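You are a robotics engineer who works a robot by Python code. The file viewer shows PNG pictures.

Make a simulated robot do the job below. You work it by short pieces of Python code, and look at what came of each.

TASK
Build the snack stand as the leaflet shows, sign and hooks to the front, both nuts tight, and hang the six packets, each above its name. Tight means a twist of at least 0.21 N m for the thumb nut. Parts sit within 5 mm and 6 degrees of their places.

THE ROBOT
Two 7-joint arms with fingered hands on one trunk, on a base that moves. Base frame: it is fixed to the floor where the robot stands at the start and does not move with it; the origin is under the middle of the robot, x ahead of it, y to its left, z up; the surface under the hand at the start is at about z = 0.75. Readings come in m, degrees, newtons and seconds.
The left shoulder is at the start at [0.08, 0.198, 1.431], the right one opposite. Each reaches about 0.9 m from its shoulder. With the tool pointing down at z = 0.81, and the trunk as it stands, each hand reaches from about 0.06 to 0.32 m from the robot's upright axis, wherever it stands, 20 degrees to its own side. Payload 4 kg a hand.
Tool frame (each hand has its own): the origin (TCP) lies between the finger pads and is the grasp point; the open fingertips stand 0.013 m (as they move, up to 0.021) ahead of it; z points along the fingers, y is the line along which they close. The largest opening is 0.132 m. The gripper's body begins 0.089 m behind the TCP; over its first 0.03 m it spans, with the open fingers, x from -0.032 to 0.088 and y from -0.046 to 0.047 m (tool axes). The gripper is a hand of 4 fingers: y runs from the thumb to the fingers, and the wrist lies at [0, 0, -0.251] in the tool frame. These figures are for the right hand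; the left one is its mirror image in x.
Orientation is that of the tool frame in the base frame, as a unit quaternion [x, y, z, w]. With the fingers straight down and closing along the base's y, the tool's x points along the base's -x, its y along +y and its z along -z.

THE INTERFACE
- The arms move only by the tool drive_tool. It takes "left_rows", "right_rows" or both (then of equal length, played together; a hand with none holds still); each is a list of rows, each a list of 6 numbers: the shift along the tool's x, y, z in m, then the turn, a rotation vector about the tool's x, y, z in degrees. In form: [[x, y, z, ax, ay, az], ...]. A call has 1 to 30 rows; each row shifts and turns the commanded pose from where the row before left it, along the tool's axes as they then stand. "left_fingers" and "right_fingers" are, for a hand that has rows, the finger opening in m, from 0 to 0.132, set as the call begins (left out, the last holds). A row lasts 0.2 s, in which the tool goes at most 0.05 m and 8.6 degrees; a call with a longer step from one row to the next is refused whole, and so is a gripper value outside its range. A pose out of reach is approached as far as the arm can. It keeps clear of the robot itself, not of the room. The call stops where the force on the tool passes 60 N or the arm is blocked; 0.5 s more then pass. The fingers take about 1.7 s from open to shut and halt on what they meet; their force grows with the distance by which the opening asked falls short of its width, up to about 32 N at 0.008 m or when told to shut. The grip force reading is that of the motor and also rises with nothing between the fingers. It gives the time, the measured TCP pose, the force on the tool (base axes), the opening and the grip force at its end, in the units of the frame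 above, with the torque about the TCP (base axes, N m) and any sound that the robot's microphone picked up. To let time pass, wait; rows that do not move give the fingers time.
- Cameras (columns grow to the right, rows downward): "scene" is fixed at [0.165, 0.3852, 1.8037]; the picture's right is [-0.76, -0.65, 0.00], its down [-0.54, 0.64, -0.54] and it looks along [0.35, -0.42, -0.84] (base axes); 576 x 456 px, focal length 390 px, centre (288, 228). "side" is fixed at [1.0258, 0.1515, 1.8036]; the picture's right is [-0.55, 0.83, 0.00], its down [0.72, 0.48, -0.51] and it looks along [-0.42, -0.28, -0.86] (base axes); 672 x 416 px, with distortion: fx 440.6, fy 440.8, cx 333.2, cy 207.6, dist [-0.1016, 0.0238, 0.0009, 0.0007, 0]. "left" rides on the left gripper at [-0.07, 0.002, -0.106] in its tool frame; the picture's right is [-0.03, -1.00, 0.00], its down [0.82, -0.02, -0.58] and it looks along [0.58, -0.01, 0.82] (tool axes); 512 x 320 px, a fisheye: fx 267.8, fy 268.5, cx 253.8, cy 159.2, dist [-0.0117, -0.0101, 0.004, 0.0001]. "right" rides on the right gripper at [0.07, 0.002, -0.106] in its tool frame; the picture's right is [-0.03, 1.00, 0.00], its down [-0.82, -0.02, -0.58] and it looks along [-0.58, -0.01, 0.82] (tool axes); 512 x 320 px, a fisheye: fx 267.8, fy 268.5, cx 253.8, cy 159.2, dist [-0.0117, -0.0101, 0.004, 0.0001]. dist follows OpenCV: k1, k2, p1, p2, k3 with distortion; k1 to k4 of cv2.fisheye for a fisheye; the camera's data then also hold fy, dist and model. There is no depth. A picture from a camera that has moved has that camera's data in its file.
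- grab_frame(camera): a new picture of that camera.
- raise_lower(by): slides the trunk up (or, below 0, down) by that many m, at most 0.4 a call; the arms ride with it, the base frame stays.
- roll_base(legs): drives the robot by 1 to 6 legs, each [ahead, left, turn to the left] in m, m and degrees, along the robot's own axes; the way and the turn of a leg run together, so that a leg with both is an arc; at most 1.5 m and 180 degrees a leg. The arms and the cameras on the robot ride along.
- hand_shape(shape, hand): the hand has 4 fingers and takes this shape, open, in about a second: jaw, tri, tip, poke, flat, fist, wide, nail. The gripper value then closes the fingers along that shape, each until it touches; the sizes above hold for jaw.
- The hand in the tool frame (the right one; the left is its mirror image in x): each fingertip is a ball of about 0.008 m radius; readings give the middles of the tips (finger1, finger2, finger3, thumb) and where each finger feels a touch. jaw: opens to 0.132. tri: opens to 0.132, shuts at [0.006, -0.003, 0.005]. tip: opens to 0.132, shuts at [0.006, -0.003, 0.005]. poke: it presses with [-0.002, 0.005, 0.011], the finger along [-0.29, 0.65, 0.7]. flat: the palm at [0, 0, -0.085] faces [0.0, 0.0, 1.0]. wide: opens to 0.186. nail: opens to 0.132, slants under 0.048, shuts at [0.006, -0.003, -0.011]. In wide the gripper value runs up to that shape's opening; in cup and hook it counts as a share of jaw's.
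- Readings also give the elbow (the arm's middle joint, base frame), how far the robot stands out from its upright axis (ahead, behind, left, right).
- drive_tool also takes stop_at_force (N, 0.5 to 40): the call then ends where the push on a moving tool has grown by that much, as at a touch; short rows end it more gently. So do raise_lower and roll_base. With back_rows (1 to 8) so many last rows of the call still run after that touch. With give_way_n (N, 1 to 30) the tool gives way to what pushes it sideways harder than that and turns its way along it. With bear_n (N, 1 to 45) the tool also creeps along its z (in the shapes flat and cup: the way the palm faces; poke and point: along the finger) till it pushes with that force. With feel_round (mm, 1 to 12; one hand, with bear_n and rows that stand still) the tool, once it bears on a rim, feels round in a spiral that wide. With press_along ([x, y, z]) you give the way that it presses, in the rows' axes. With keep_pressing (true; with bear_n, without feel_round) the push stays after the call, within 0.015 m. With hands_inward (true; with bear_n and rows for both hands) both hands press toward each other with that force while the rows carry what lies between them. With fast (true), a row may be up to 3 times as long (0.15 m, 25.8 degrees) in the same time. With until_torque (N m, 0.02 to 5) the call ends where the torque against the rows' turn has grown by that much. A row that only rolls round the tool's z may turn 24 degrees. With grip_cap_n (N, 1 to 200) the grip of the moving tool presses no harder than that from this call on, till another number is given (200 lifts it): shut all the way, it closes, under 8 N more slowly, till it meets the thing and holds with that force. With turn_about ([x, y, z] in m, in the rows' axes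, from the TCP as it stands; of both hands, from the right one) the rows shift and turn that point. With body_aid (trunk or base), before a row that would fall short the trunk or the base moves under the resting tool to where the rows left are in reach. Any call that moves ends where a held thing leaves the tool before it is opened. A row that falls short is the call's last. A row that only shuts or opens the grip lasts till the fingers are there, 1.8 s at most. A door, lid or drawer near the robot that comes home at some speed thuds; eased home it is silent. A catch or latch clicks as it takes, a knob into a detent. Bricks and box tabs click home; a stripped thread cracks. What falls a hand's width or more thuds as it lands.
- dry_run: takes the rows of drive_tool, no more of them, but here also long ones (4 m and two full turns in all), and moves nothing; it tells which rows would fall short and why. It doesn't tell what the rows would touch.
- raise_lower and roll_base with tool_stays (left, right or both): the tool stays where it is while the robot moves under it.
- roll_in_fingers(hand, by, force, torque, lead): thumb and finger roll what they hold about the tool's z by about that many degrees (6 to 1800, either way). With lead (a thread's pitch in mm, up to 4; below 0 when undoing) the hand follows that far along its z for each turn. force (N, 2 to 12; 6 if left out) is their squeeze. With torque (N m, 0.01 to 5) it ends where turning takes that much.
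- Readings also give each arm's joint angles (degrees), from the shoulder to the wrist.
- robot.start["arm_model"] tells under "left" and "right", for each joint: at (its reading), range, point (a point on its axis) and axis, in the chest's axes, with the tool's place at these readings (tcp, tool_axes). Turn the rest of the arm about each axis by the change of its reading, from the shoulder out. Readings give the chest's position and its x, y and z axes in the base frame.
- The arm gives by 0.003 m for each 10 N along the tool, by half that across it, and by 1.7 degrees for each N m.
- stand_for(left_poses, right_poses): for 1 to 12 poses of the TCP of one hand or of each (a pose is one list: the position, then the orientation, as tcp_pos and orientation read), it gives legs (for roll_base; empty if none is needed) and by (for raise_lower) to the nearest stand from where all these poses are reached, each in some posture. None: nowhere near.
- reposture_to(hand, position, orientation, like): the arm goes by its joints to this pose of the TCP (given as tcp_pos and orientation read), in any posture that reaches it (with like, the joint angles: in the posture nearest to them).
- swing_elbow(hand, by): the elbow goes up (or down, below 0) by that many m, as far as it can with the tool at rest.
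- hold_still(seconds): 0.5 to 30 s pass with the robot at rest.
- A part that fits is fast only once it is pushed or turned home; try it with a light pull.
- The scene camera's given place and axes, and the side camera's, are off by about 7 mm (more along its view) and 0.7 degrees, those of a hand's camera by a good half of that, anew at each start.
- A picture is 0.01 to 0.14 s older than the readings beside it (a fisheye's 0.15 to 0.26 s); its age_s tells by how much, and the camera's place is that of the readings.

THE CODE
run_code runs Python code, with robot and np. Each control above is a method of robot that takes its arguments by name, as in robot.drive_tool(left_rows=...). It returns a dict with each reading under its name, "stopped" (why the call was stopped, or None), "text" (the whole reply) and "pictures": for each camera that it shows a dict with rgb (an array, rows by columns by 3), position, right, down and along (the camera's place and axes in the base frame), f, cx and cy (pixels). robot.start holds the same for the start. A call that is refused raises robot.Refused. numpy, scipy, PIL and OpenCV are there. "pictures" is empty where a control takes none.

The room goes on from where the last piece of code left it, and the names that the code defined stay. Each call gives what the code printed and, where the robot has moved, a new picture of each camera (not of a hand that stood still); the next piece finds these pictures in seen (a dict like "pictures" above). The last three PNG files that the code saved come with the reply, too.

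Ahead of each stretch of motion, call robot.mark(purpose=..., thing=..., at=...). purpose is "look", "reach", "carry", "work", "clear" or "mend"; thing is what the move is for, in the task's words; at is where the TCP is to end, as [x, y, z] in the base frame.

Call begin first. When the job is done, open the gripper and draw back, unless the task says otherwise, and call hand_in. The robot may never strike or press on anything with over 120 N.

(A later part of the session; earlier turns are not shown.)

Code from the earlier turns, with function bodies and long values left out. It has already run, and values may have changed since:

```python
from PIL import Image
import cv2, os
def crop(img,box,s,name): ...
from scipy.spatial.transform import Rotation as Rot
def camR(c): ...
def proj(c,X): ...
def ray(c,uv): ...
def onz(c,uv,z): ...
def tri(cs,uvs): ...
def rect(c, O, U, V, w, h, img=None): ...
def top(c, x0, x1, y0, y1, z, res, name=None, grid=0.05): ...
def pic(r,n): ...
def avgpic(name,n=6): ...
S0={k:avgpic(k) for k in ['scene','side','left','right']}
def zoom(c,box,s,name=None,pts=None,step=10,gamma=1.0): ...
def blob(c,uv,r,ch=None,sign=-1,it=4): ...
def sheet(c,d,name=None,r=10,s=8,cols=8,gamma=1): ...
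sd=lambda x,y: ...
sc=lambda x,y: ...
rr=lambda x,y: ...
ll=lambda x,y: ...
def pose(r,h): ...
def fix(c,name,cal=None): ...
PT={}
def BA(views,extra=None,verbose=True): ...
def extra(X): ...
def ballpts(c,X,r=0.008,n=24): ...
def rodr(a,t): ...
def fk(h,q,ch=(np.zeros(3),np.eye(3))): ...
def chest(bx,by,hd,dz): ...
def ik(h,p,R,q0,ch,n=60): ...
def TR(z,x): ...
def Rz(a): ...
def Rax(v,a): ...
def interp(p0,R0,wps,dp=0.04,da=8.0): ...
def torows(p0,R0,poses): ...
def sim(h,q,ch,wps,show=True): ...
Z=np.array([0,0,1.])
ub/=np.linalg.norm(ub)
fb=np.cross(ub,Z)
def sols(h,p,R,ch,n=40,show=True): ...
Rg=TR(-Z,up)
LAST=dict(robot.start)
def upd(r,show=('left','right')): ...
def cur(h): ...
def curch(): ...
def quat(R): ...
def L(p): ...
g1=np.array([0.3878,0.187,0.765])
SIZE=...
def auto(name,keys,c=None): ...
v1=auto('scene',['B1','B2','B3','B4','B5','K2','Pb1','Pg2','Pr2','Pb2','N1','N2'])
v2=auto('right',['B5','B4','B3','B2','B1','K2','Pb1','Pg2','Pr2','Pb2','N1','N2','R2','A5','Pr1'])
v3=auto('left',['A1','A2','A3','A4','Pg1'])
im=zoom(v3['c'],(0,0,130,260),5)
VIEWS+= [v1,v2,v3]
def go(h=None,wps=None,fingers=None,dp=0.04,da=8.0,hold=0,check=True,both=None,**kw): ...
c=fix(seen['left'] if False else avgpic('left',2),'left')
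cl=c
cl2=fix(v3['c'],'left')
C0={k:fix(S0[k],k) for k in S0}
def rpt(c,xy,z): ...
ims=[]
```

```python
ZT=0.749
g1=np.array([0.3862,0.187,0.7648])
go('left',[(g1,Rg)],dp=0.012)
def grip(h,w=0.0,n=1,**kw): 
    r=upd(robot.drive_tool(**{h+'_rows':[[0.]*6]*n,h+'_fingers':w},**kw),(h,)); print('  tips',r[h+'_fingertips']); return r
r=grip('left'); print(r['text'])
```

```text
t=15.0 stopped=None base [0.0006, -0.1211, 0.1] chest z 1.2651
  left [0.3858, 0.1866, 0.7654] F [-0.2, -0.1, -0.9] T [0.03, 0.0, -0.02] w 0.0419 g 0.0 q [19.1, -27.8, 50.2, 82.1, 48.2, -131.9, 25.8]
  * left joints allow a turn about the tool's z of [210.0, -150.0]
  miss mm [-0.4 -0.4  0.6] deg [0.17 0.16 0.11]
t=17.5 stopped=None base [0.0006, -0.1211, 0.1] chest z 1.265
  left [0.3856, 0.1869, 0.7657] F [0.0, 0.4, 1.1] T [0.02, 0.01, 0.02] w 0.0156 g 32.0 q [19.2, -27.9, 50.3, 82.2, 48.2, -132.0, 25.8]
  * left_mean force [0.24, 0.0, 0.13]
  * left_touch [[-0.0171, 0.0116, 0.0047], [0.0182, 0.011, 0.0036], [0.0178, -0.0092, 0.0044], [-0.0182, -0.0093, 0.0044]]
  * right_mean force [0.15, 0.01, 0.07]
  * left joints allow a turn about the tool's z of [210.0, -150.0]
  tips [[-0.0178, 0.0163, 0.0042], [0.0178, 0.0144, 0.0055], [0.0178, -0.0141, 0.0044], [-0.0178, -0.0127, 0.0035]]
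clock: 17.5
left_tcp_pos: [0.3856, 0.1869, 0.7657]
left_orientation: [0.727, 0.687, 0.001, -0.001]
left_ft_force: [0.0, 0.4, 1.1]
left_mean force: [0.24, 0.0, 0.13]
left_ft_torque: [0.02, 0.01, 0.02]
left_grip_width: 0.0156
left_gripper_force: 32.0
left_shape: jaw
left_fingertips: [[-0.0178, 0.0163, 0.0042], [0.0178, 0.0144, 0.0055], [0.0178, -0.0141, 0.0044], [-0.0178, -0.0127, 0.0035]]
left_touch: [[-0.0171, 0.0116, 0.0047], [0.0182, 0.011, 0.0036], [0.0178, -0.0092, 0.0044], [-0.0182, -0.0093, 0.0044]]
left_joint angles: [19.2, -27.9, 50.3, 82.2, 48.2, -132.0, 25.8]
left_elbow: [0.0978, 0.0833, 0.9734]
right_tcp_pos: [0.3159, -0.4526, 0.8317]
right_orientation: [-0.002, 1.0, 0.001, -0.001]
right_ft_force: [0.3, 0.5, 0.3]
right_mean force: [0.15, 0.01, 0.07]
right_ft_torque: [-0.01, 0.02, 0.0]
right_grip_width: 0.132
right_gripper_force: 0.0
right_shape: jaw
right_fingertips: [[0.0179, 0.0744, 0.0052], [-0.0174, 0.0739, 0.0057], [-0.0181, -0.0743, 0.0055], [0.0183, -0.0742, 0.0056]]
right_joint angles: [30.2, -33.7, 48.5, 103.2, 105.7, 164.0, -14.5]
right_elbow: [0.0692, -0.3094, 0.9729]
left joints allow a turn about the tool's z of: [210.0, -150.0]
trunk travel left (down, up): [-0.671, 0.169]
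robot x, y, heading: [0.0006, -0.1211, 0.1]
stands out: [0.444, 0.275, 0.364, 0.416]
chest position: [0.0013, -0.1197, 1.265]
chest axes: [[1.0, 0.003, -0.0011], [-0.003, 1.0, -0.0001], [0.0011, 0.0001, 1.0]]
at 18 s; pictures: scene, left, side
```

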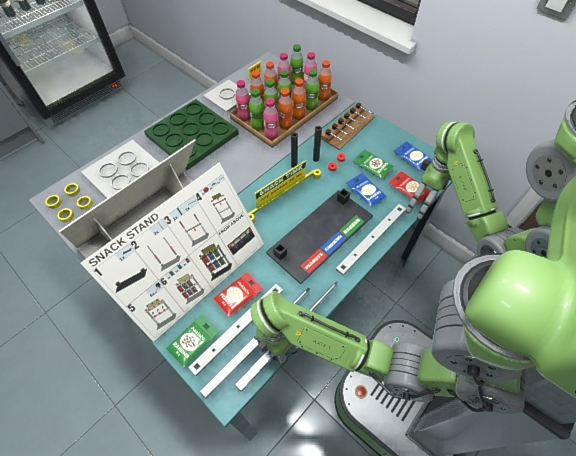

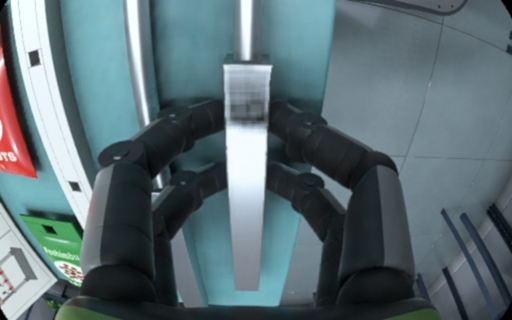

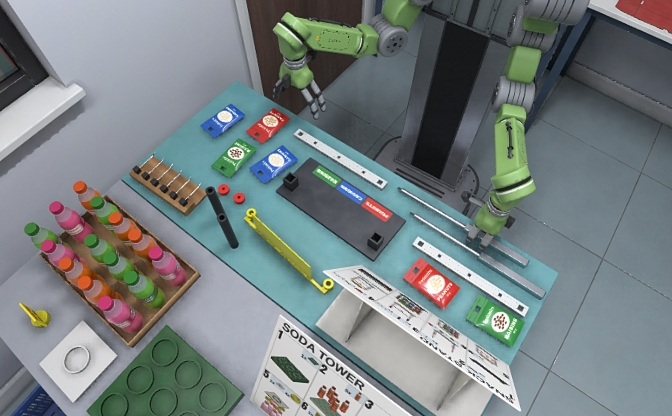

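```python
held=np.array([0.135,0.0008,0.007])
Rr=TR(-ub,-Z)
def mid(Ra,Rb,f=0.5): return Ra@Rot.from_rotvec(Rot.from_matrix(Ra.T@Rb).as_rotvec()*f).as_matrix()
tgt=PT['K2']+[0,0,0.015]-Rr@held
robot.mark(purpose='carry',thing='first post',at=L(tgt-[0,0,0.055]))
imgrip=seen['left']
go('left',[(g1+[0,0,0.02],Rg,0.01),(g1+[0.005,-0.005,0.07],Rg,0.025),([0.45,-0.02,0.945],mid(Rg,Rr)),(tgt+[-0.005,0.03,0.02],Rr),(tgt,Rr,0.015)],hold=2)
print(LAST['left_fingertips'])
```

```text
t=22.8 stopped=None base [0.0006, -0.1211, 0.1] chest z 1.2613
  left [0.5343, -0.3178, 0.9515] F [0.8, 0.4, -1.9] T [-0.01, 0.03, 0.04] w 0.0157 g 32.1 q [-17.2, 14.4, 39.5, 28.5, 119.5, -93.0, 20.0]
  * left_mean force [-0.09, -0.22, -2.41]
  * left_touch [[-0.0176, 0.0112, 0.0035], [0.0179, 0.0106, 0.0033], [0.0177, -0.0083, 0.0039], [-0.0184, -0.0097, 0.0037]]
  * right_mean force [0.36, -0.02, 0.07]
  * left joints allow a turn about the tool's z of [200.0, -160.0]
  miss mm [-0.7 -0.4  1.5] deg [-0.11  0.12  0.2 ]
[[-0.0178, 0.0163, 0.0042], [0.018, 0.0149, 0.0039], [0.0178, -0.0141, 0.0044], [-0.0178, -0.0127, 0.0035]]
at 23 s; pictures: scene, left, side
```

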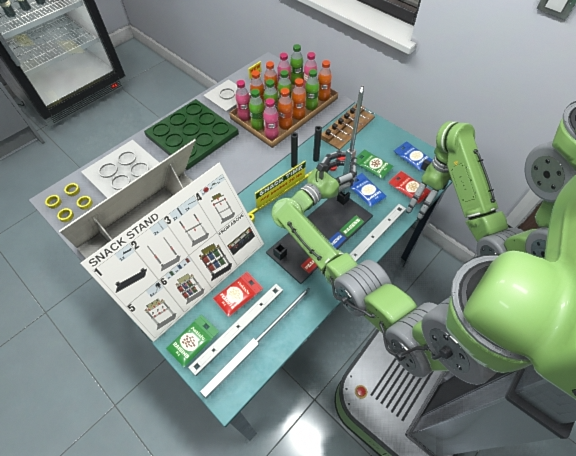

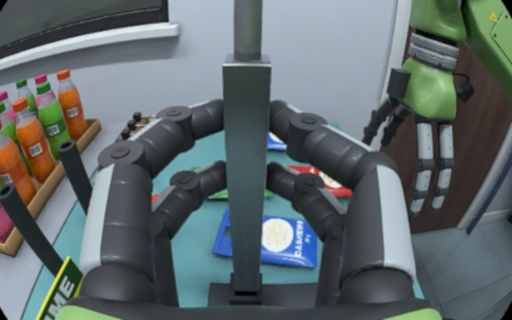

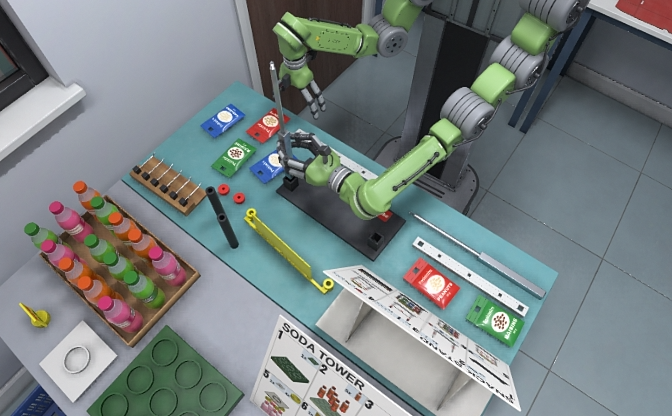

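```python
def boxpts(c0,ax,ay,hx,hy): return np.array([c0+sx*hx*ax+sy*hy*ay for sx,sy in((1,1),(1,-1),(-1,-1),(-1,1))])
def over(c,box,s,polys=(),pts=None,gamma=0.7,step=10):
    im=zoom(c,box,s,gamma=gamma,step=step); x0,y0=int(box[0]),int(box[1])
    for i,P3 in enumerate(polys):
        uv=(proj(c,P3)-[x0,y0])*s
        cv2.polylines(im,[np.round(uv*16).astype(np.int32)],len(P3)>2,[(255,0,255),(0,255,0),(255,128,0),(0,255,255)][i%4],1,cv2.LINE_AA,4)
    if pts is not None:
        for p in (proj(c,pts)-[x0,y0])*s: cv2.drawMarker(im,(int(round(p[0])),int(round(p[1]))),(255,0,0),cv2.MARKER_CROSS,9,1)
    return im
def around(c,X,r): u,v=proj(c,X)[0]; return (int(u-r),int(v-r),int(u-r)+2*r,int(v-r)+2*r)
def save(ims,name,cols=None):
    cols=cols or len(ims); ims=list(ims)
    H=max(i.shape[0] for i in ims); W=max(i.shape[1] for i in ims)
    ims=[np.pad(i,((0,H-i.shape[0]),(0,W-i.shape[1]),(0,0))) for i in ims]
    while len(ims)%cols: ims.append(np.zeros_like(ims[0]))
    Image.fromarray(np.vstack([np.hstack(ims[i:i+cols]) for i in range(0,len(ims),cols)])).save(name)
def cams(*names,n=3): return {k:fix(avgpic(k,n),k) for k in names}
C=cams('left','scene','side','right')
p,R=cur('left'); b=p+R@held
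polys=[boxpts(b,R[:,1],R[:,2],0.01,0.01),boxpts(PT['K2'],fb,ub,0.011,0.011),boxpts(PT['K2'],fb,ub,0.015,0.015)]
tip=p+R@(held-[0.395,0,0])
save([over(C['left'],around(C['left'],PT['K2'],28),9,polys,gamma=0.5),over(C['scene'],around(C['scene'],b,16),15.75,polys),over(C['side'],around(C['side'],b,16),15.75,polys),over(C['right'],around(C['right'],b,28),9,polys),over(C['scene'],around(C['scene'],tip,16),15.75,pts=tip),over(C['side'],around(C['side'],tip,16),15.75,pts=tip)],'a.png',3)
print(b,tip)
```

```text
[ 0.53424283 -0.32510074  0.81651357] [ 0.53506469 -0.32434368  1.21151199]
at 23 s; pictures: a.png
```

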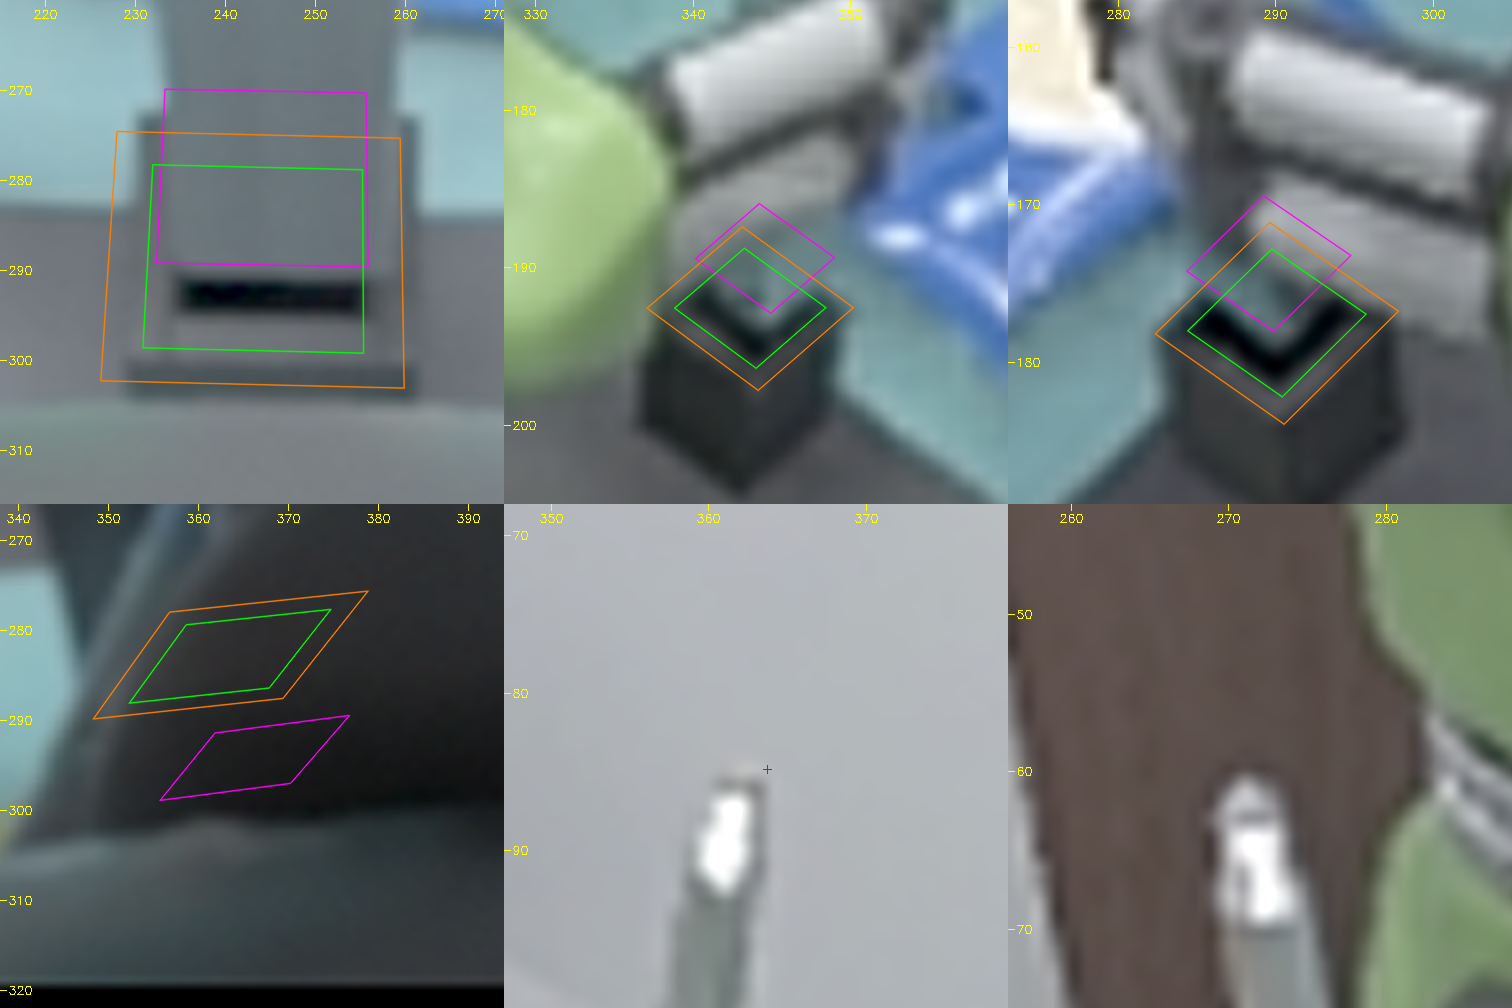

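```python
g=C['left']['rgb'].astype(float).mean(2)
print('col',[(v,int(g[v,241:250].mean())) for v in range(284,306)])
print('row293',[(u,int(g[292:294,u].mean())) for u in range(226,266)])
print('row268',[(u,int(g[266:270,u].mean())) for u in range(228,264)])
print('row278',[(u,int(g[277:280,u].mean())) for u in range(226,266)])
print('col far',[(v,int(g[v,260:261].mean())) for v in range(268,278)])
print(tri([C['scene'],C['side']],[(362,85.3),(271.3,60.5)]))
cl3raw=avgpic('left',3)
pts=np.array([PT[k] for k in ['S1','S2','Pb1','Pg2','Pr2','Pb2','N1','N2','K2','B5']])
save([over(C['left'],(0,100,360,320),4,pts=pts)],'a.png')
```

```text
col [(284, 52), (285, 52), (286, 51), (287, 51), (288, 51), (289, 51), (290, 44), (291, 20), (292, 2), (293, 1), (294, 3), (295, 20), (296, 43), (297, 51), (298, 52), (299, 51), (300, 43), (301, 30), (302, 26), (303, 27), (304, 36), (305, 56)]
row293 [(226, 55), (227, 53), (228, 52), (229, 50), (230, 49), (231, 50), (232, 49), (233, 45), (234, 30), (235, 13), (236, 3), (237, 0), (238, 0), (239, 0), (240, 0), (241, 0), (242, 0), (243, 1), (244, 1), (245, 1), (246, 1), (247, 3), (248, 3), (249, 3), (250, 3), (251, 3), (252, 4), (253, 4), (254, 4), (255, 9), (256, 21), (257, 29), (258, 33), (259, 36), (260, 36), (261, 38), (262, 45), (263, 52), (264, 54), (265, 55)]
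row268 [(228, 130), (229, 129), (230, 131), (231, 129), (232, 117), (233, 90), (234, 62), (235, 54), (236, 56), (237, 56), (238, 55), (239, 55), (240, 54), (241, 53), (242, 53), (243, 53), (244, 54), (245, 55), (246, 55), (247, 55), (248, 54), (249, 54), (250, 54), (251, 53), (252, 53), (253, 53), (254, 53), (255, 54), (256, 54), (257, 53), (258, 57), (259, 82), (260, 116), (261, 122), (262, 120), (263, 120)]
row278 [(226, 121), (227, 121), (228, 122), (229, 113), (230, 82), (231, 50), (232, 43), (233, 48), (234, 54), (235, 55), (236, 55), (237, 54), (238, 54), (239, 53), (240, 52), (241, 52), (242, 51), (243, 50), (244, 51), (245, 53), (246, 53), (247, 53), (248, 53), (249, 53), (250, 52), (251, 51), (252, 51), (253, 51), (254, 51), (255, 52), (256, 52), (257, 53), (258, 58), (259, 58), (260, 43), (261, 57), (262, 105), (263, 131), (264, 134), (265, 133)]
col far [(268, 120), (269, 121), (270, 123), (271, 124), (272, 115), (273, 73), (274, 48), (275, 47), (276, 46), (277, 44)]
(array([ 0.5380763 , -0.32387157,  1.21068157]), [array([ 0.5, -0.6]), array([0.4, 0.8])])
at 23 s; pictures: a.png
```

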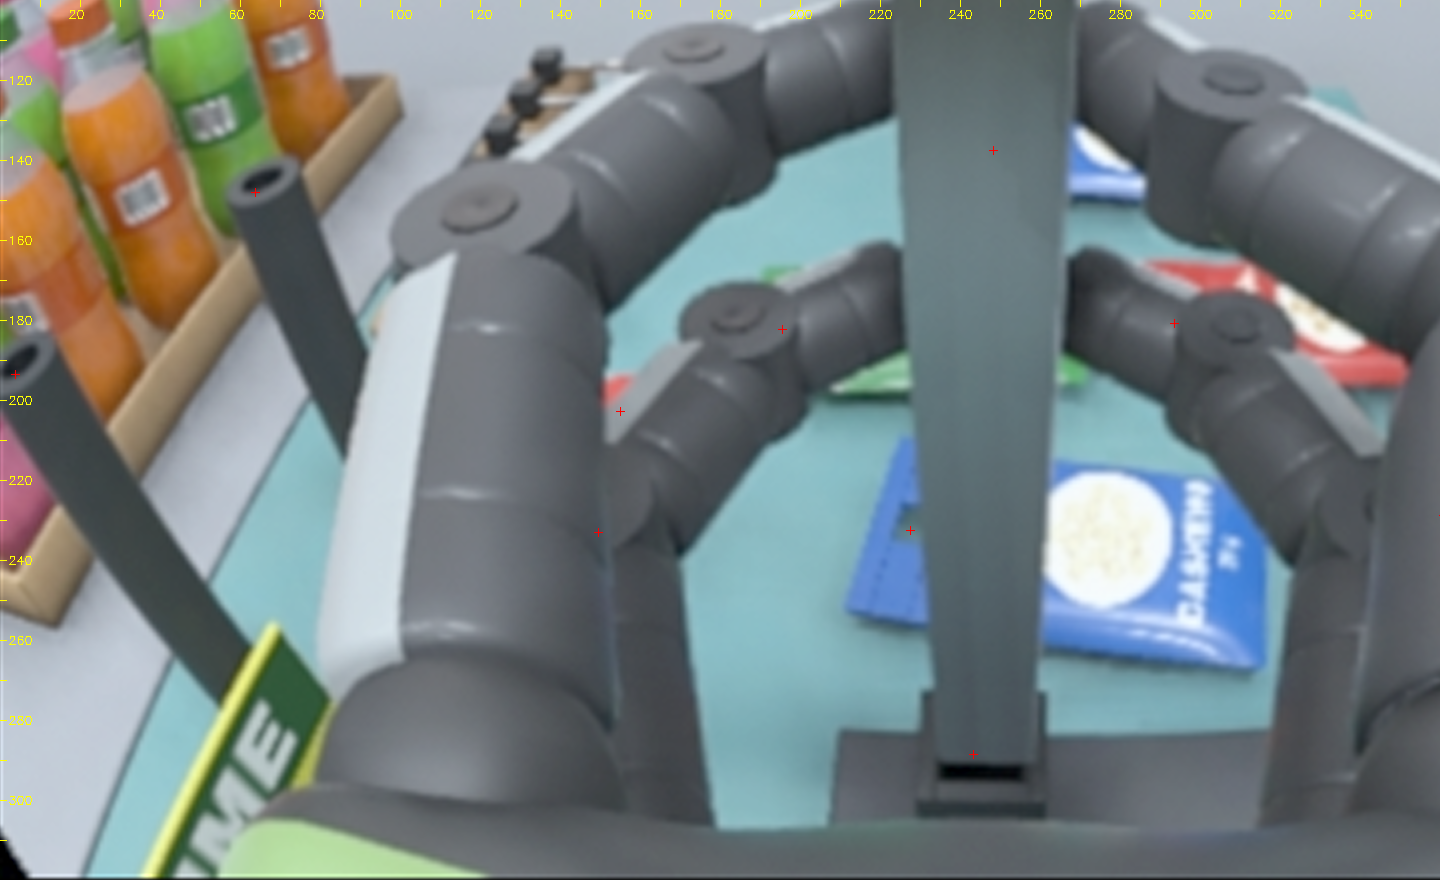

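```python
vnear=dict(name='left',c=cl3raw,ob={'K2':np.array([245.7,286.0]),'S2':np.array([65.5,145.0]),'S1':np.array([5.5,188.7])},known=[])
p,R=cur('left')
go('left',[(p-0.0032*ub+0.0003*fb-[0,0,0.0115],R)],dp=0.004,stop_at_force=4)
C=cams('left','scene','side')
def prof(c,us,vs):
    g=c['rgb'].astype(float).mean(2)
    return [(v,int(g[v,us[0]:us[1]].mean())) for v in range(*vs)]
print(prof(C['left'],(241,250),(284,306)))
save([zoom(C['left'],(215,255,275,315),9,gamma=0.5),zoom(C['scene'],(330,175,360,205),18,gamma=0.6),zoom(C['side'],(275,162,305,192),18,gamma=0.6)],'a.png')
```

```text
t=24.5 stopped=None base [0.0006, -0.1211, 0.1] chest z 1.2613
  left [0.5345, -0.3218, 0.9397] F [0.2, -0.2, -1.7] T [0.05, -0.02, 0.05] w 0.0157 g 32.1 q [-17.5, 16.2, 36.8, 27.1, 119.9, -92.6, 17.6]
  * left_touch [[-0.0179, 0.0118, 0.0044], [0.0186, 0.0108, 0.0038], [0.0184, -0.0092, 0.0038], [-0.0181, -0.009, 0.0044]]
  * left joints allow a turn about the tool's z of [190.0, -160.0]
  miss mm [ 0.2 -0.8 -0.3] deg [ 0.12  0.22 -0.11]
[(284, 45), (285, 44), (286, 43), (287, 42), (288, 41), (289, 38), (290, 30), (291, 18), (292, 17), (293, 34), (294, 42), (295, 43), (296, 45), (297, 43), (298, 27), (299, 21), (300, 22), (301, 22), (302, 22), (303, 24), (304, 33), (305, 53)]
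at 25 s; pictures: scene, left, side, a.png
```

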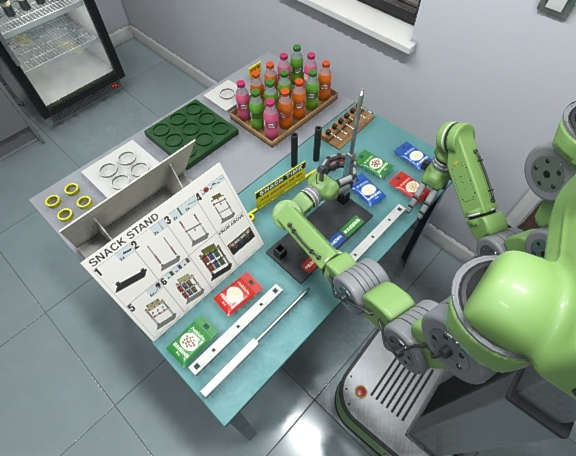

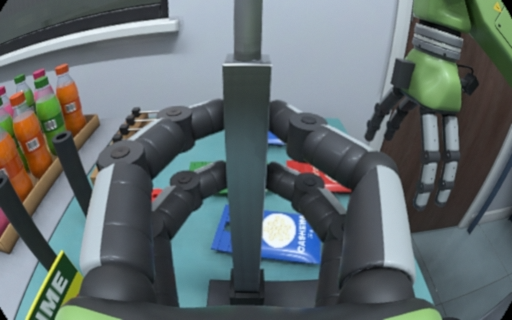

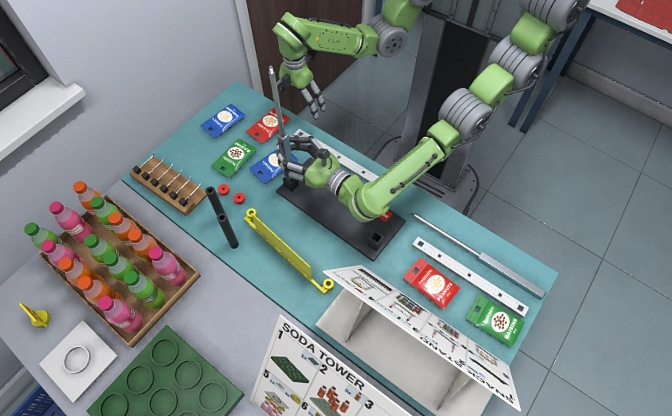

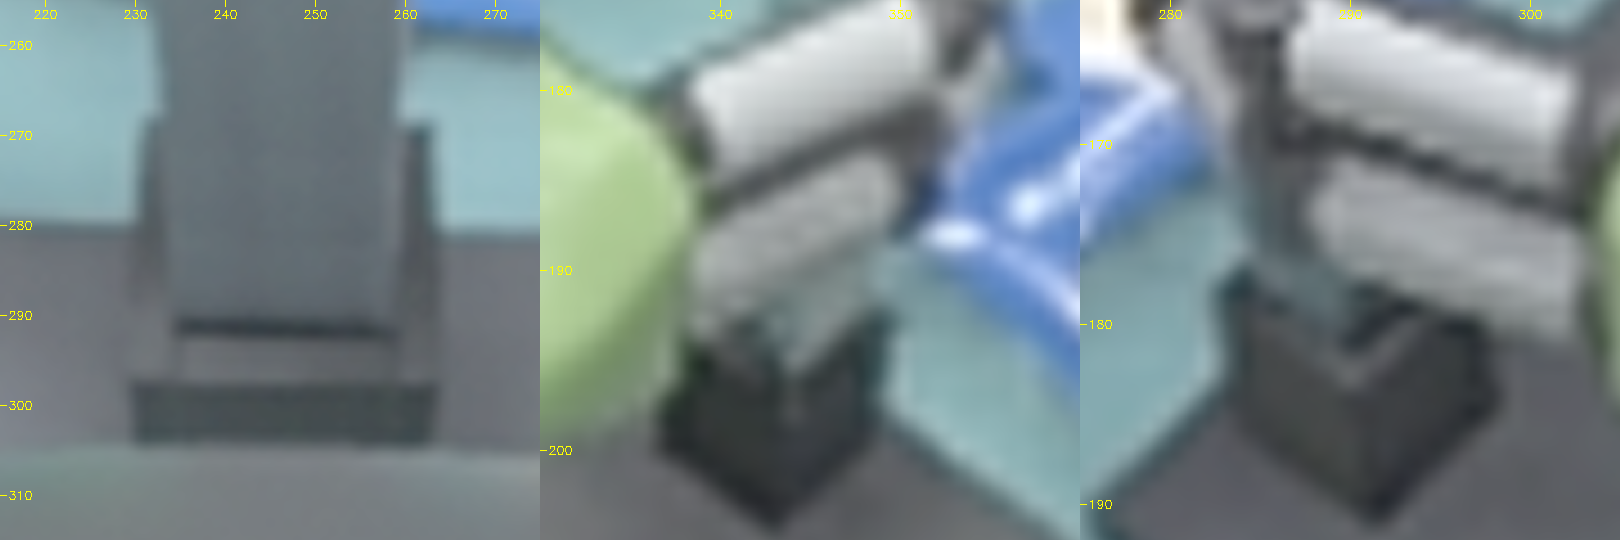

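```python
p,R=cur('left'); q=p-0.0004*ub-0.0003*fb
r=go('left',[(q-[0,0,0.003],R,0.003),(q-[0,0,0.012],R,0.002),(q-[0,0,0.052],R,0.004)],stop_at_force=6)
print(r['text'][:400])
```

```text
t=28.3 stopped=stopped in row 16 (left hand): the force on the tool changed by as much as was asked; the commanded pose now lies on the row's line, as far along as the tool got base [0.0006, -0.1211, 0.1] chest z 1.2613
  left [0.5352, -0.321, 0.8999] F [0.0, 0.0, 0.4] T [0.05, -0.05, -0.01] w 0.0162 g 31.8 q [-17.6, 22.7, 27.4, 22.7, 121.7, -93.1, 10.3]
  * left_touch [[-0.0186, 0.0104, 0.0035], [0.0174, 0.0108, 0.0034], [0.019, -0.0087, 0.0037], [-0.0183, -0.0099, 0.0042]]
  * left joints allow a turn about the tool's z of [190.0, -170.0]
  * stopped in row 16 (left hand) the force on the tool changed by as much as was asked; the commanded pose now lies on the row's line, as far along as the tool got
  miss mm [ 1.   1.2 12.2] deg [-0.07 -0.28 -0.17]
clock: 28.3
left_tcp_pos: [0.5352, -0.321, 0.8999]
left_orientation: [-0.521, -0.478, 0.522, -0.478]
left_ft_force: [0.0, 0.0, 0.4]
left_ft_torque: [0.05, -0.05, -0.01]
left_grip_width: 0.0162
left_gripper_force: 31.8
left_shape: jaw
left_fingertips: [[-0.0179, 0.0137, 0.0029], [0.018, 0.0149, 0.0039], [0.0181, -0.0138, 0.0043], [-0.0178, -0.0127, 0.0035]]
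left_touch: [[-0.0186, 0.0104, 0.0035], [
at 28 s; pictures: scene, left, side
```

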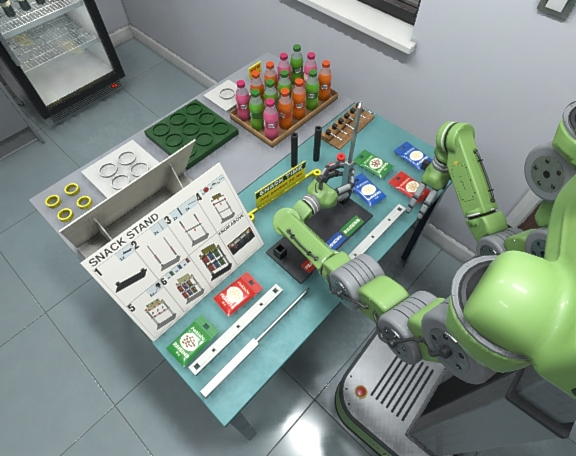

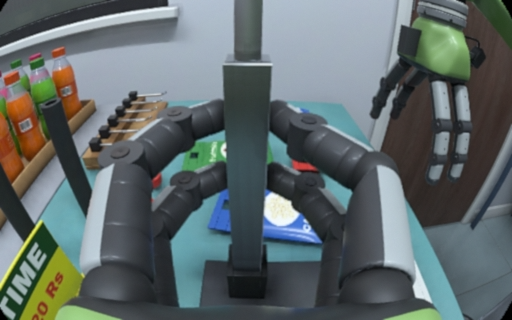

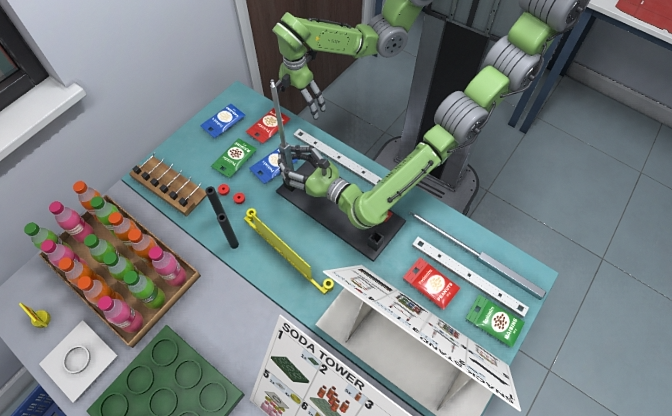

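```python
robot.mark(purpose='work',thing='first post',at=L(cur('left')[0]-[0,0,0.005]))
p,R=cur('left')
r=go('left',[(p-[0,0,0.012],R,0.0015)],stop_at_force=18)
print(r['text'][:200])
C=cams('left','scene','side')
ims=[]
for k in ['scene','side']:
    ims.append(over(C[k],around(C[k],PT['K1']-[0,0,0.02],20),14,[boxpts(PT['K1'],fb,ub,0.0145,0.0145),boxpts(PT['K1']-[0,0,0.04],fb,ub,0.0145,0.0145)],gamma=0.5))
save(ims,'a.png')
```

```text
t=30.5 stopped=stopped in row 8 (left hand): the force on the tool changed by as much as was asked; the commanded pose now lies on the row's line, as far along as the tool got base [0.0006, -0.1211, 0.1] chest z 1.2609
  left [0.5369, -0.3212, 0.9004] F [-2.0, 1.3, 4.1] T [0.04, 0.11, -0.01] w 0.0162 g 31.8 q [-17.5, 24.3, 25.6, 22.1, 122.3, -93.5, 9.4]
  * left_touch [[-0.0184, 0.0106, 0.0038], [0.0181, 0.0112, 0.0039], [0.0187, -0.0092, 0.0041], [-0.0189, -0.0095, 0.0043]]
  * left joints allow a turn about the tool's z of [180.0, -170.0]
  * stopped in row 8 (left hand) the force on the tool changed by as much as was asked; the commanded pose now lies on the row's line, as far along as the tool got
  miss mm [ 1.7 -0.2 12.5] deg [-0.29 -0.16  0.28]
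clock: 30.5
left_tcp_pos: [0.5369, -0.3212, 0.9004]
left_orientation: [-0.519, -0.477, 0.521, -0.481]
left_ft_force: [-2.0, 1.3, 4.1]
left_ft_torque: [0.04, 0.11, -0.01]
left_grip_width: 0.0162
left_g
at 30 s; pictures: scene, left, side, a.png
```

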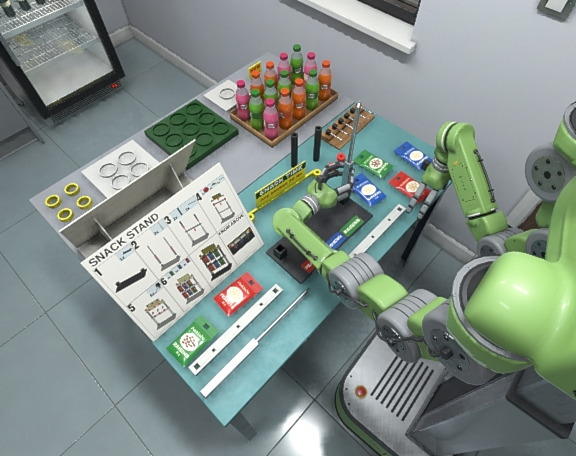

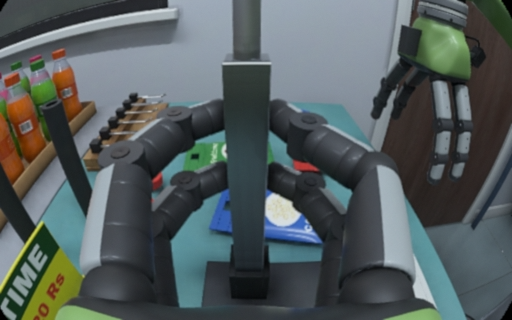

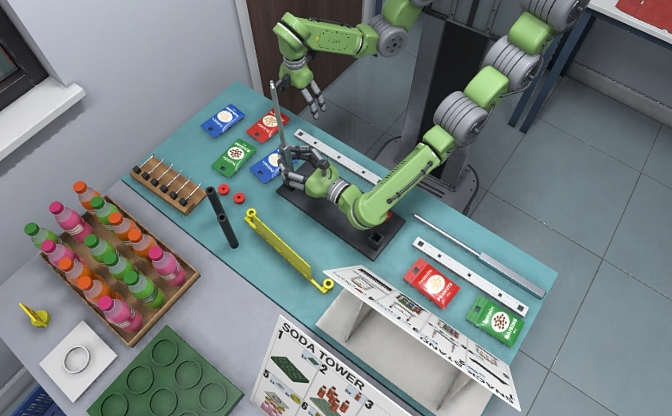

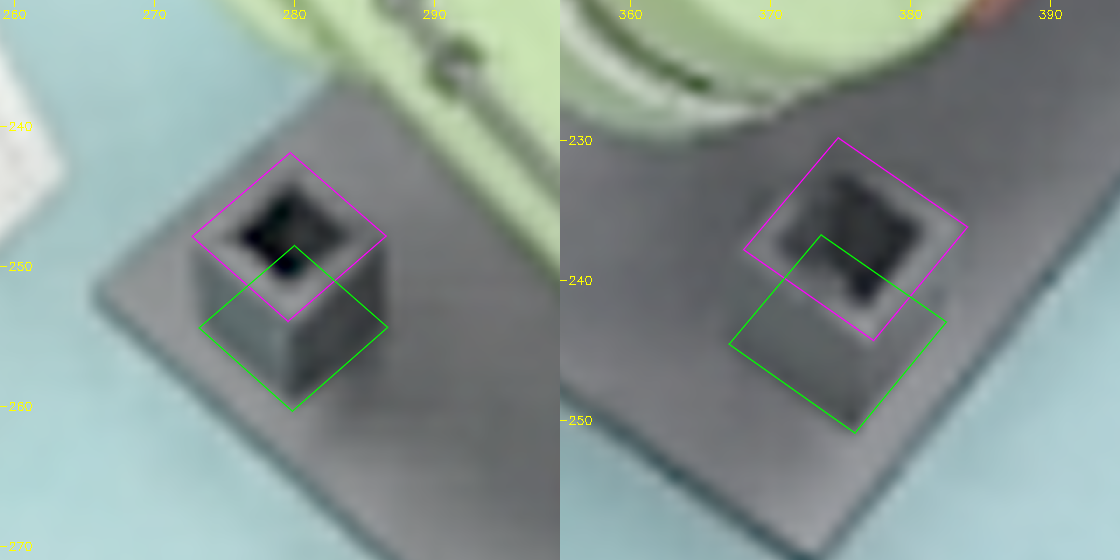

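```python
C0={k:fix(S0[k],k) for k in S0}; sc1=fix(v1['c'],'scene')
def planez(ca,cb,x0,x1,y0,y1,zs,res=0.0007):
    out=[]
    for z in zs:
        a=top(ca,x0,x1,y0,y1,z,res,grid=0).astype(float); b=top(cb,x0,x1,y0,y1,z,res,grid=0).astype(float)
        a-=a.mean((0,1)); b-=b.mean((0,1)); out.append((a*b).sum()/np.sqrt((a*a).sum()*(b*b).sum()))
    return zs[int(np.argmax(out))],max(out)
zs=np.arange(0.750,0.775,0.0005)
print('labels',planez(C0['side'],sc1,0.445,0.485,-0.29,-0.15,zs),planez(C0['side'],C0['right'],0.445,0.485,-0.29,-0.15,zs))
print('bar',planez(C0['side'],sc1,0.366,0.39,-0.37,-0.25,zs))
save([top(c,0.36,0.45,-0.10,0.02,0.758,0.0003,grid=0.01) for c in (C0['side'],C0['scene'],C0['left'])],'a.png')
p,R=cur('left'); tip=p+R@(held-[0.395,0,0]); sh=p+R@(held-[0.183,0,0])
save([over(C[k],around(C[k],tip,14),18,pts=tip,step=5) for k in('scene','side')],'b.png'); print(tip)
```

```text
labels (np.float64(0.7604999999999988), np.float64(0.9796493982936391)) (np.float64(0.7604999999999988), np.float64(0.9712048552774014))
bar (np.float64(0.7619999999999987), np.float64(0.9283810104052737))
[ 0.536668   -0.32666164  1.16043799]
at 30 s; pictures: a.png, b.png
```

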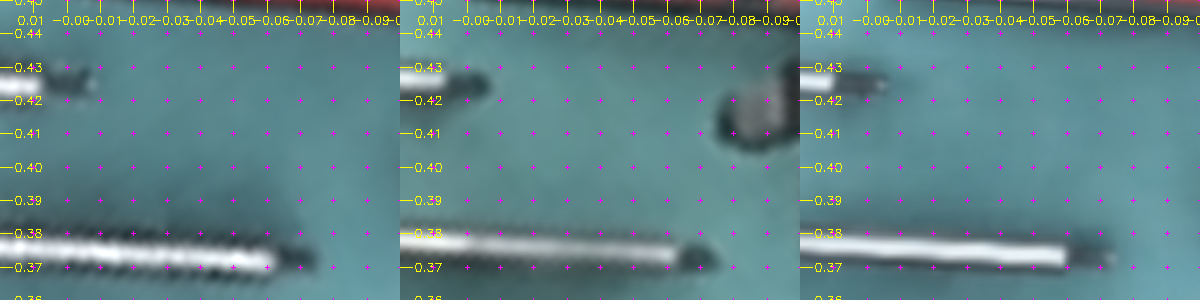

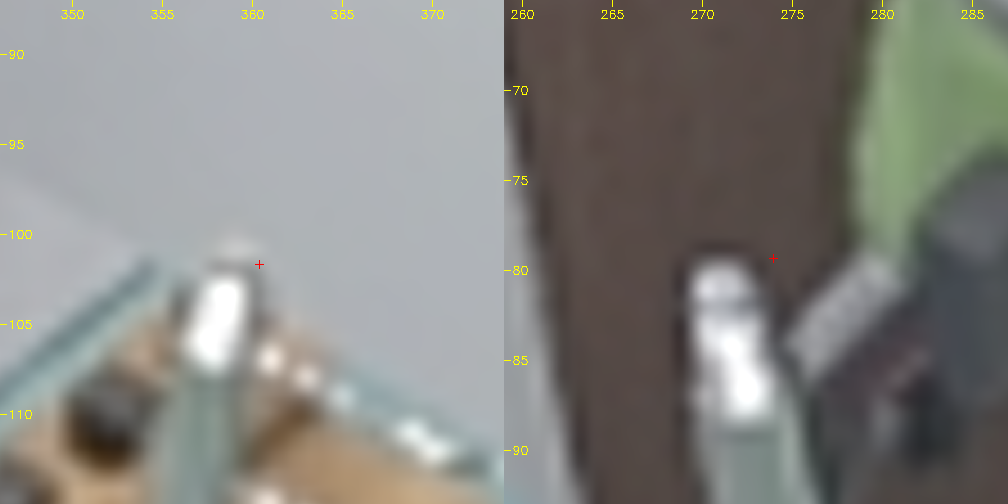

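```python
Cb=C
print(tri([C['scene'],C['side']],[(359,101.3),(271,80.8)]))
r=upd(robot.drive_tool(left_rows=[[0.]*6]*5,bear_n=32,press_along=[1,0,0]),('left',)); print(r['text'][-300:])
C=cams('left','scene','side')
def shift(ca,cb,box):
    x0,y0,x1,y1=box; a=ca['rgb'].astype(np.float32).mean(2); b=cb['rgb'].astype(np.float32).mean(2)
    i,j=np.meshgrid(np.arange(x0,x1,dtype=np.float32),np.arange(y0,y1,dtype=np.float32)); A=a[y0:y1,x0:x1]
    best=min(((np.sum((cv2.remap(b,i+np.float32(dx),j+np.float32(dy),cv2.INTER_CUBIC)-A)**2),round(dx,2),round(dy,2)) for dx in np.arange(-4,4.01,0.1) for dy in np.arange(-4,4.01,0.1))); return best[1:]
print(shift(Cb['side'],C['side'],(266,76,275,92)),shift(Cb['scene'],C['scene'],(355,98,362,109)),shift(Cb['left'],C['left'],(218,50,276,75)))
```

```text
(array([ 0.54187406, -0.33001107,  1.15765053]), [array([ 0.3, -0.3]), array([0.3, 0.4])])
t=31.6 stopped=None base [0.0005, -0.121, 0.1] chest z 1.2607
  left [0.538, -0.3214, 0.8993] F [-9.2, 4.4, 30.5] T [0.09, 0.15, -0.05] w 0.0162 g 32.3 q [-17.6, 28.1, 21.5, 20.3, 123.6, -94.0, 6.6]
  * left_mean force [-6.61, 3.87, 20.98]
  * left_touch [[-0.0189, 0.0107, 0.0043], [0.0185, 0.0095, 0.0039], [0.0196, -0.0099, 0.0039], [-0.0189, -0.009, 0.0036]]
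  * right_mean force [-0.1, 0.38, -0.09]
  * left joints allow a turn about the tool's z of [180.0, -170.0]
urn about the tool's z of: [180.0, -170.0]
trunk travel left (down, up): [-0.671, 0.169]
robot x, y, heading: [0.0005, -0.121, 0.1]
stands out: [0.606, 0.275, 0.285, 0.416]
chest position: [-0.0011, -0.1178, 1.2607]
chest axes: [[1.0, 0.0031, 0.0028], [-0.0031, 1.0, -0.0013], [-0.0028, 0.0013, 1.0]]
(np.float64(-0.1), np.float64(0.3)) (np.float64(-0.2), np.float64(-0.1)) (np.float64(-0.8), np.float64(-2.3))
at 32 s; pictures: scene, left, side
```

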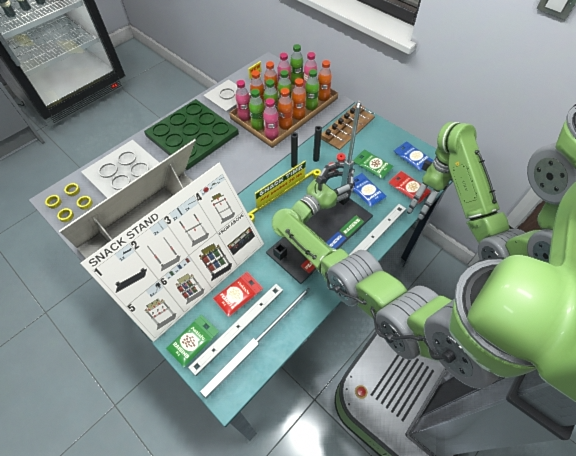

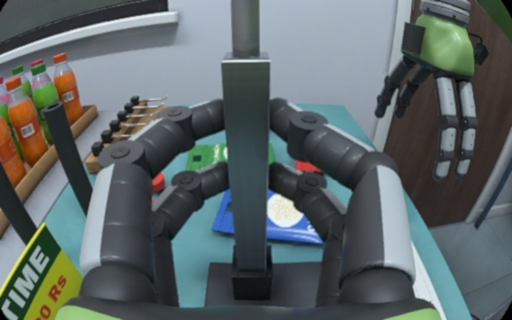

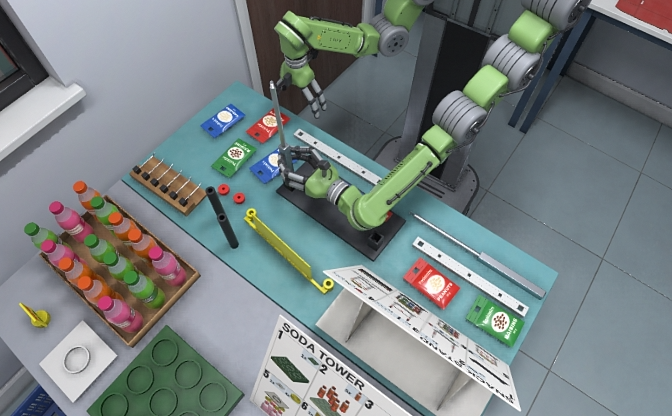

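```python
r=upd(robot.hold_still(seconds=0.5),('left',))
```

```text
t=32.1 stopped=None base [0.0006, -0.1211, 0.1] chest z 1.2606
  left [0.538, -0.3214, 0.8993] F [-8.2, 4.8, 29.8] T [0.06, 0.1, -0.1] w 0.0163 g 31.6 q [-17.6, 28.0, 21.6, 20.3, 123.6, -94.0, 6.6]
  * left_mean force [-8.34, 4.48, 29.75]
  * left_touch [[-0.0196, 0.0112, 0.0047], [0.0186, 0.0101, 0.004], [0.019, -0.0093, 0.0032], [-0.019, -0.0092, 0.0039]]
  * right_mean force [0.29, -0.15, -0.28]
at 32 s; pictures: scene, side
```

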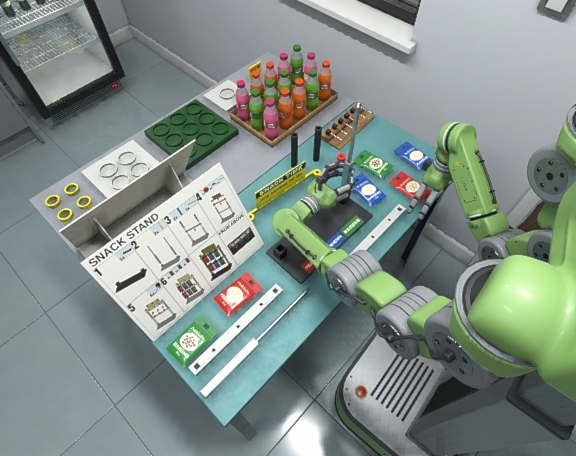

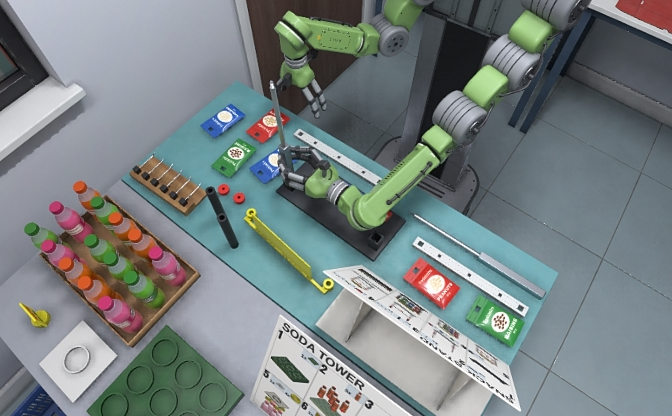

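```python
ch0=(np.array([0.0006,-0.1211,1.2613]),np.eye(3))
a=fk('left',[-17.6,28.0,21.6,20.3,123.6,-94.0,6.6],ch0)[0]; b=fk('left',[-17.6, 22.7, 27.4, 22.7, 121.7, -93.1, 10.3],ch0)[0]; print(a-b)
d=float(np.clip(b[2]-a[2],0.004,0.016))
p,R=cur('left')
go('left',[(p+[0,0,d],R,0.004)],hold=2,check=False)
```

```text
[ 0.00579043 -0.00192666 -0.0043053 ]
t=33.0 stopped=None base [0.0007, -0.1211, 0.1] chest z 1.2612
  left [0.5381, -0.3213, 0.8995] F [-6.1, 3.0, 22.3] T [-0.01, 0.01, -0.05] w 0.0163 g 31.4 q [-17.5, 26.8, 22.9, 21.1, 123.1, -93.8, 7.5]
  * left_mean force [-5.67, 2.88, 21.26]
  * left_touch [[-0.0196, 0.0108, 0.0032], [0.0182, 0.0099, 0.0044], [0.0197, -0.0098, 0.0042], [-0.0195, -0.0089, 0.0048]]
  * right_mean force [0.0, 0.03, -0.2]
  * left joints allow a turn about the tool's z of [180.0, -170.0]
  miss mm [ 0.1  0.1 -4.1] deg [ 0.24  0.22 -0.  ]
at 33 s; pictures: scene, side
```

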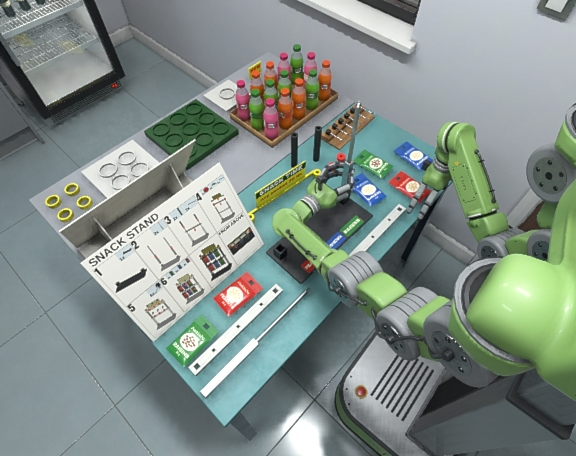

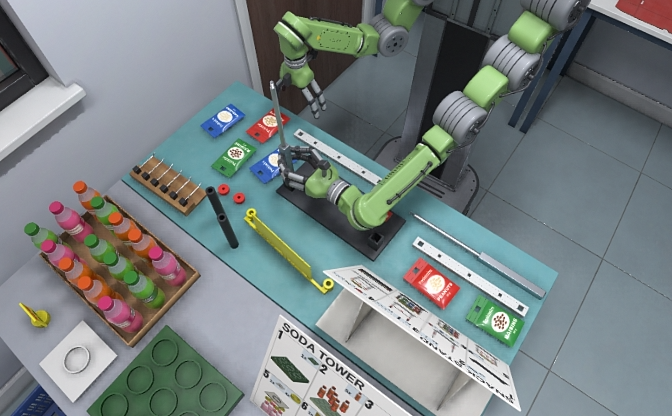

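```python
p,R=cur('left')
go('left',[(p+[0,0,0.0105],R,0.004)],check=False)
robot.mark(purpose='clear',thing='first post',at=L(p+0.06*ub))
grip('left',0.042)
p,R=cur('left')
g2=np.array([0.439,0.255,0.7648])
go('left',[(p+0.05*ub,R,0.025)])
robot.mark(purpose='reach',thing='second post',at=L(g2))
go('left',[([0.49,0.0,0.89],mid(Rr,Rg)),(g2+[0,-0.01,0.06],Rg),(g2+[0,0,0.03],Rg,0.015)],hold=1)
C=cams('left')
top(C['left'],0.40,0.52,0.18,0.42,0.768,0.0002,'a.png',grid=0.01);
```

```text
t=33.9 stopped=None base [0.0006, -0.1211, 0.1] chest z 1.2596
  left [0.5381, -0.3223, 0.8998] F [-3.0, 2.7, 5.9] T [0.02, -0.08, -0.03] w 0.0163 g 31.9 q [-17.6, 25.0, 24.8, 22.1, 122.3, -93.5, 9.0]
  * left_touch [[-0.0186, 0.0113, 0.0046], [0.0181, 0.0104, 0.004], [0.0187, -0.0098, 0.0045], [-0.0187, -0.0093, 0.0045]]
  * left joints allow a turn about the tool's z of [180.0, -170.0]
  miss mm [  0.   -1.  -10.2] deg [ 0.48  0.44 -0.  ]
t=36.1 stopped=None base [0.0006, -0.1211, 0.1] chest z 1.2612
  left [0.5377, -0.3226, 0.9002] F [0.6, 0.5, -0.6] T [-0.03, -0.01, 0.01] w 0.0438 g 0.0 q [-17.6, 24.2, 25.5, 22.6, 122.2, -93.4, 9.4]
  * left_mean force [-0.18, 0.82, 0.28]
  * right_mean force [-0.09, -0.19, -0.12]
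  * left joints allow a turn about the tool's z of [180.0, -170.0]
  tips [[-0.0178, 0.0293, 0.0046], [0.0179, 0.0291, 0.0051], [0.0184, -0.029, 0.0055], [-0.0185, -0.0297, 0.0053]]
t=37.1 stopped=None base [0.0006, -0.1211, 0.1] chest z 1.2609
  left [0.5411, -0.272, 0.8985] F [0.0, 0.2, 0.3] T [0.02, 0.01, 0.01] w 0.0438 g 0.1 q [-12.0, 20.9, 27.9, 24.2, 123.4, -100.4, 13.4]
  * left joints allow a turn about the tool's z of [190.0, -160.0]
  miss mm [-0.9  0.8 -1.7] deg [-0.    0.    0.23]
t=41.5 stopped=None base [0.0006, -0.1211, 0.1] chest z 1.2631
  left [0.4392, 0.254, 0.7951] F [1.0, 0.1, 0.3] T [-0.03, -0.01, 0.01] w 0.0446 g 0.1 q [25.9, -14.0, 55.3, 64.6, 50.2, -134.6, 20.7]
  * left joints allow a turn about the tool's z of [210.0, -160.0]
  miss mm [ 0.2 -1.   0.3] deg [-0.24  0.25  0.02]
at 42 s; pictures: scene, left, side, a.png
```

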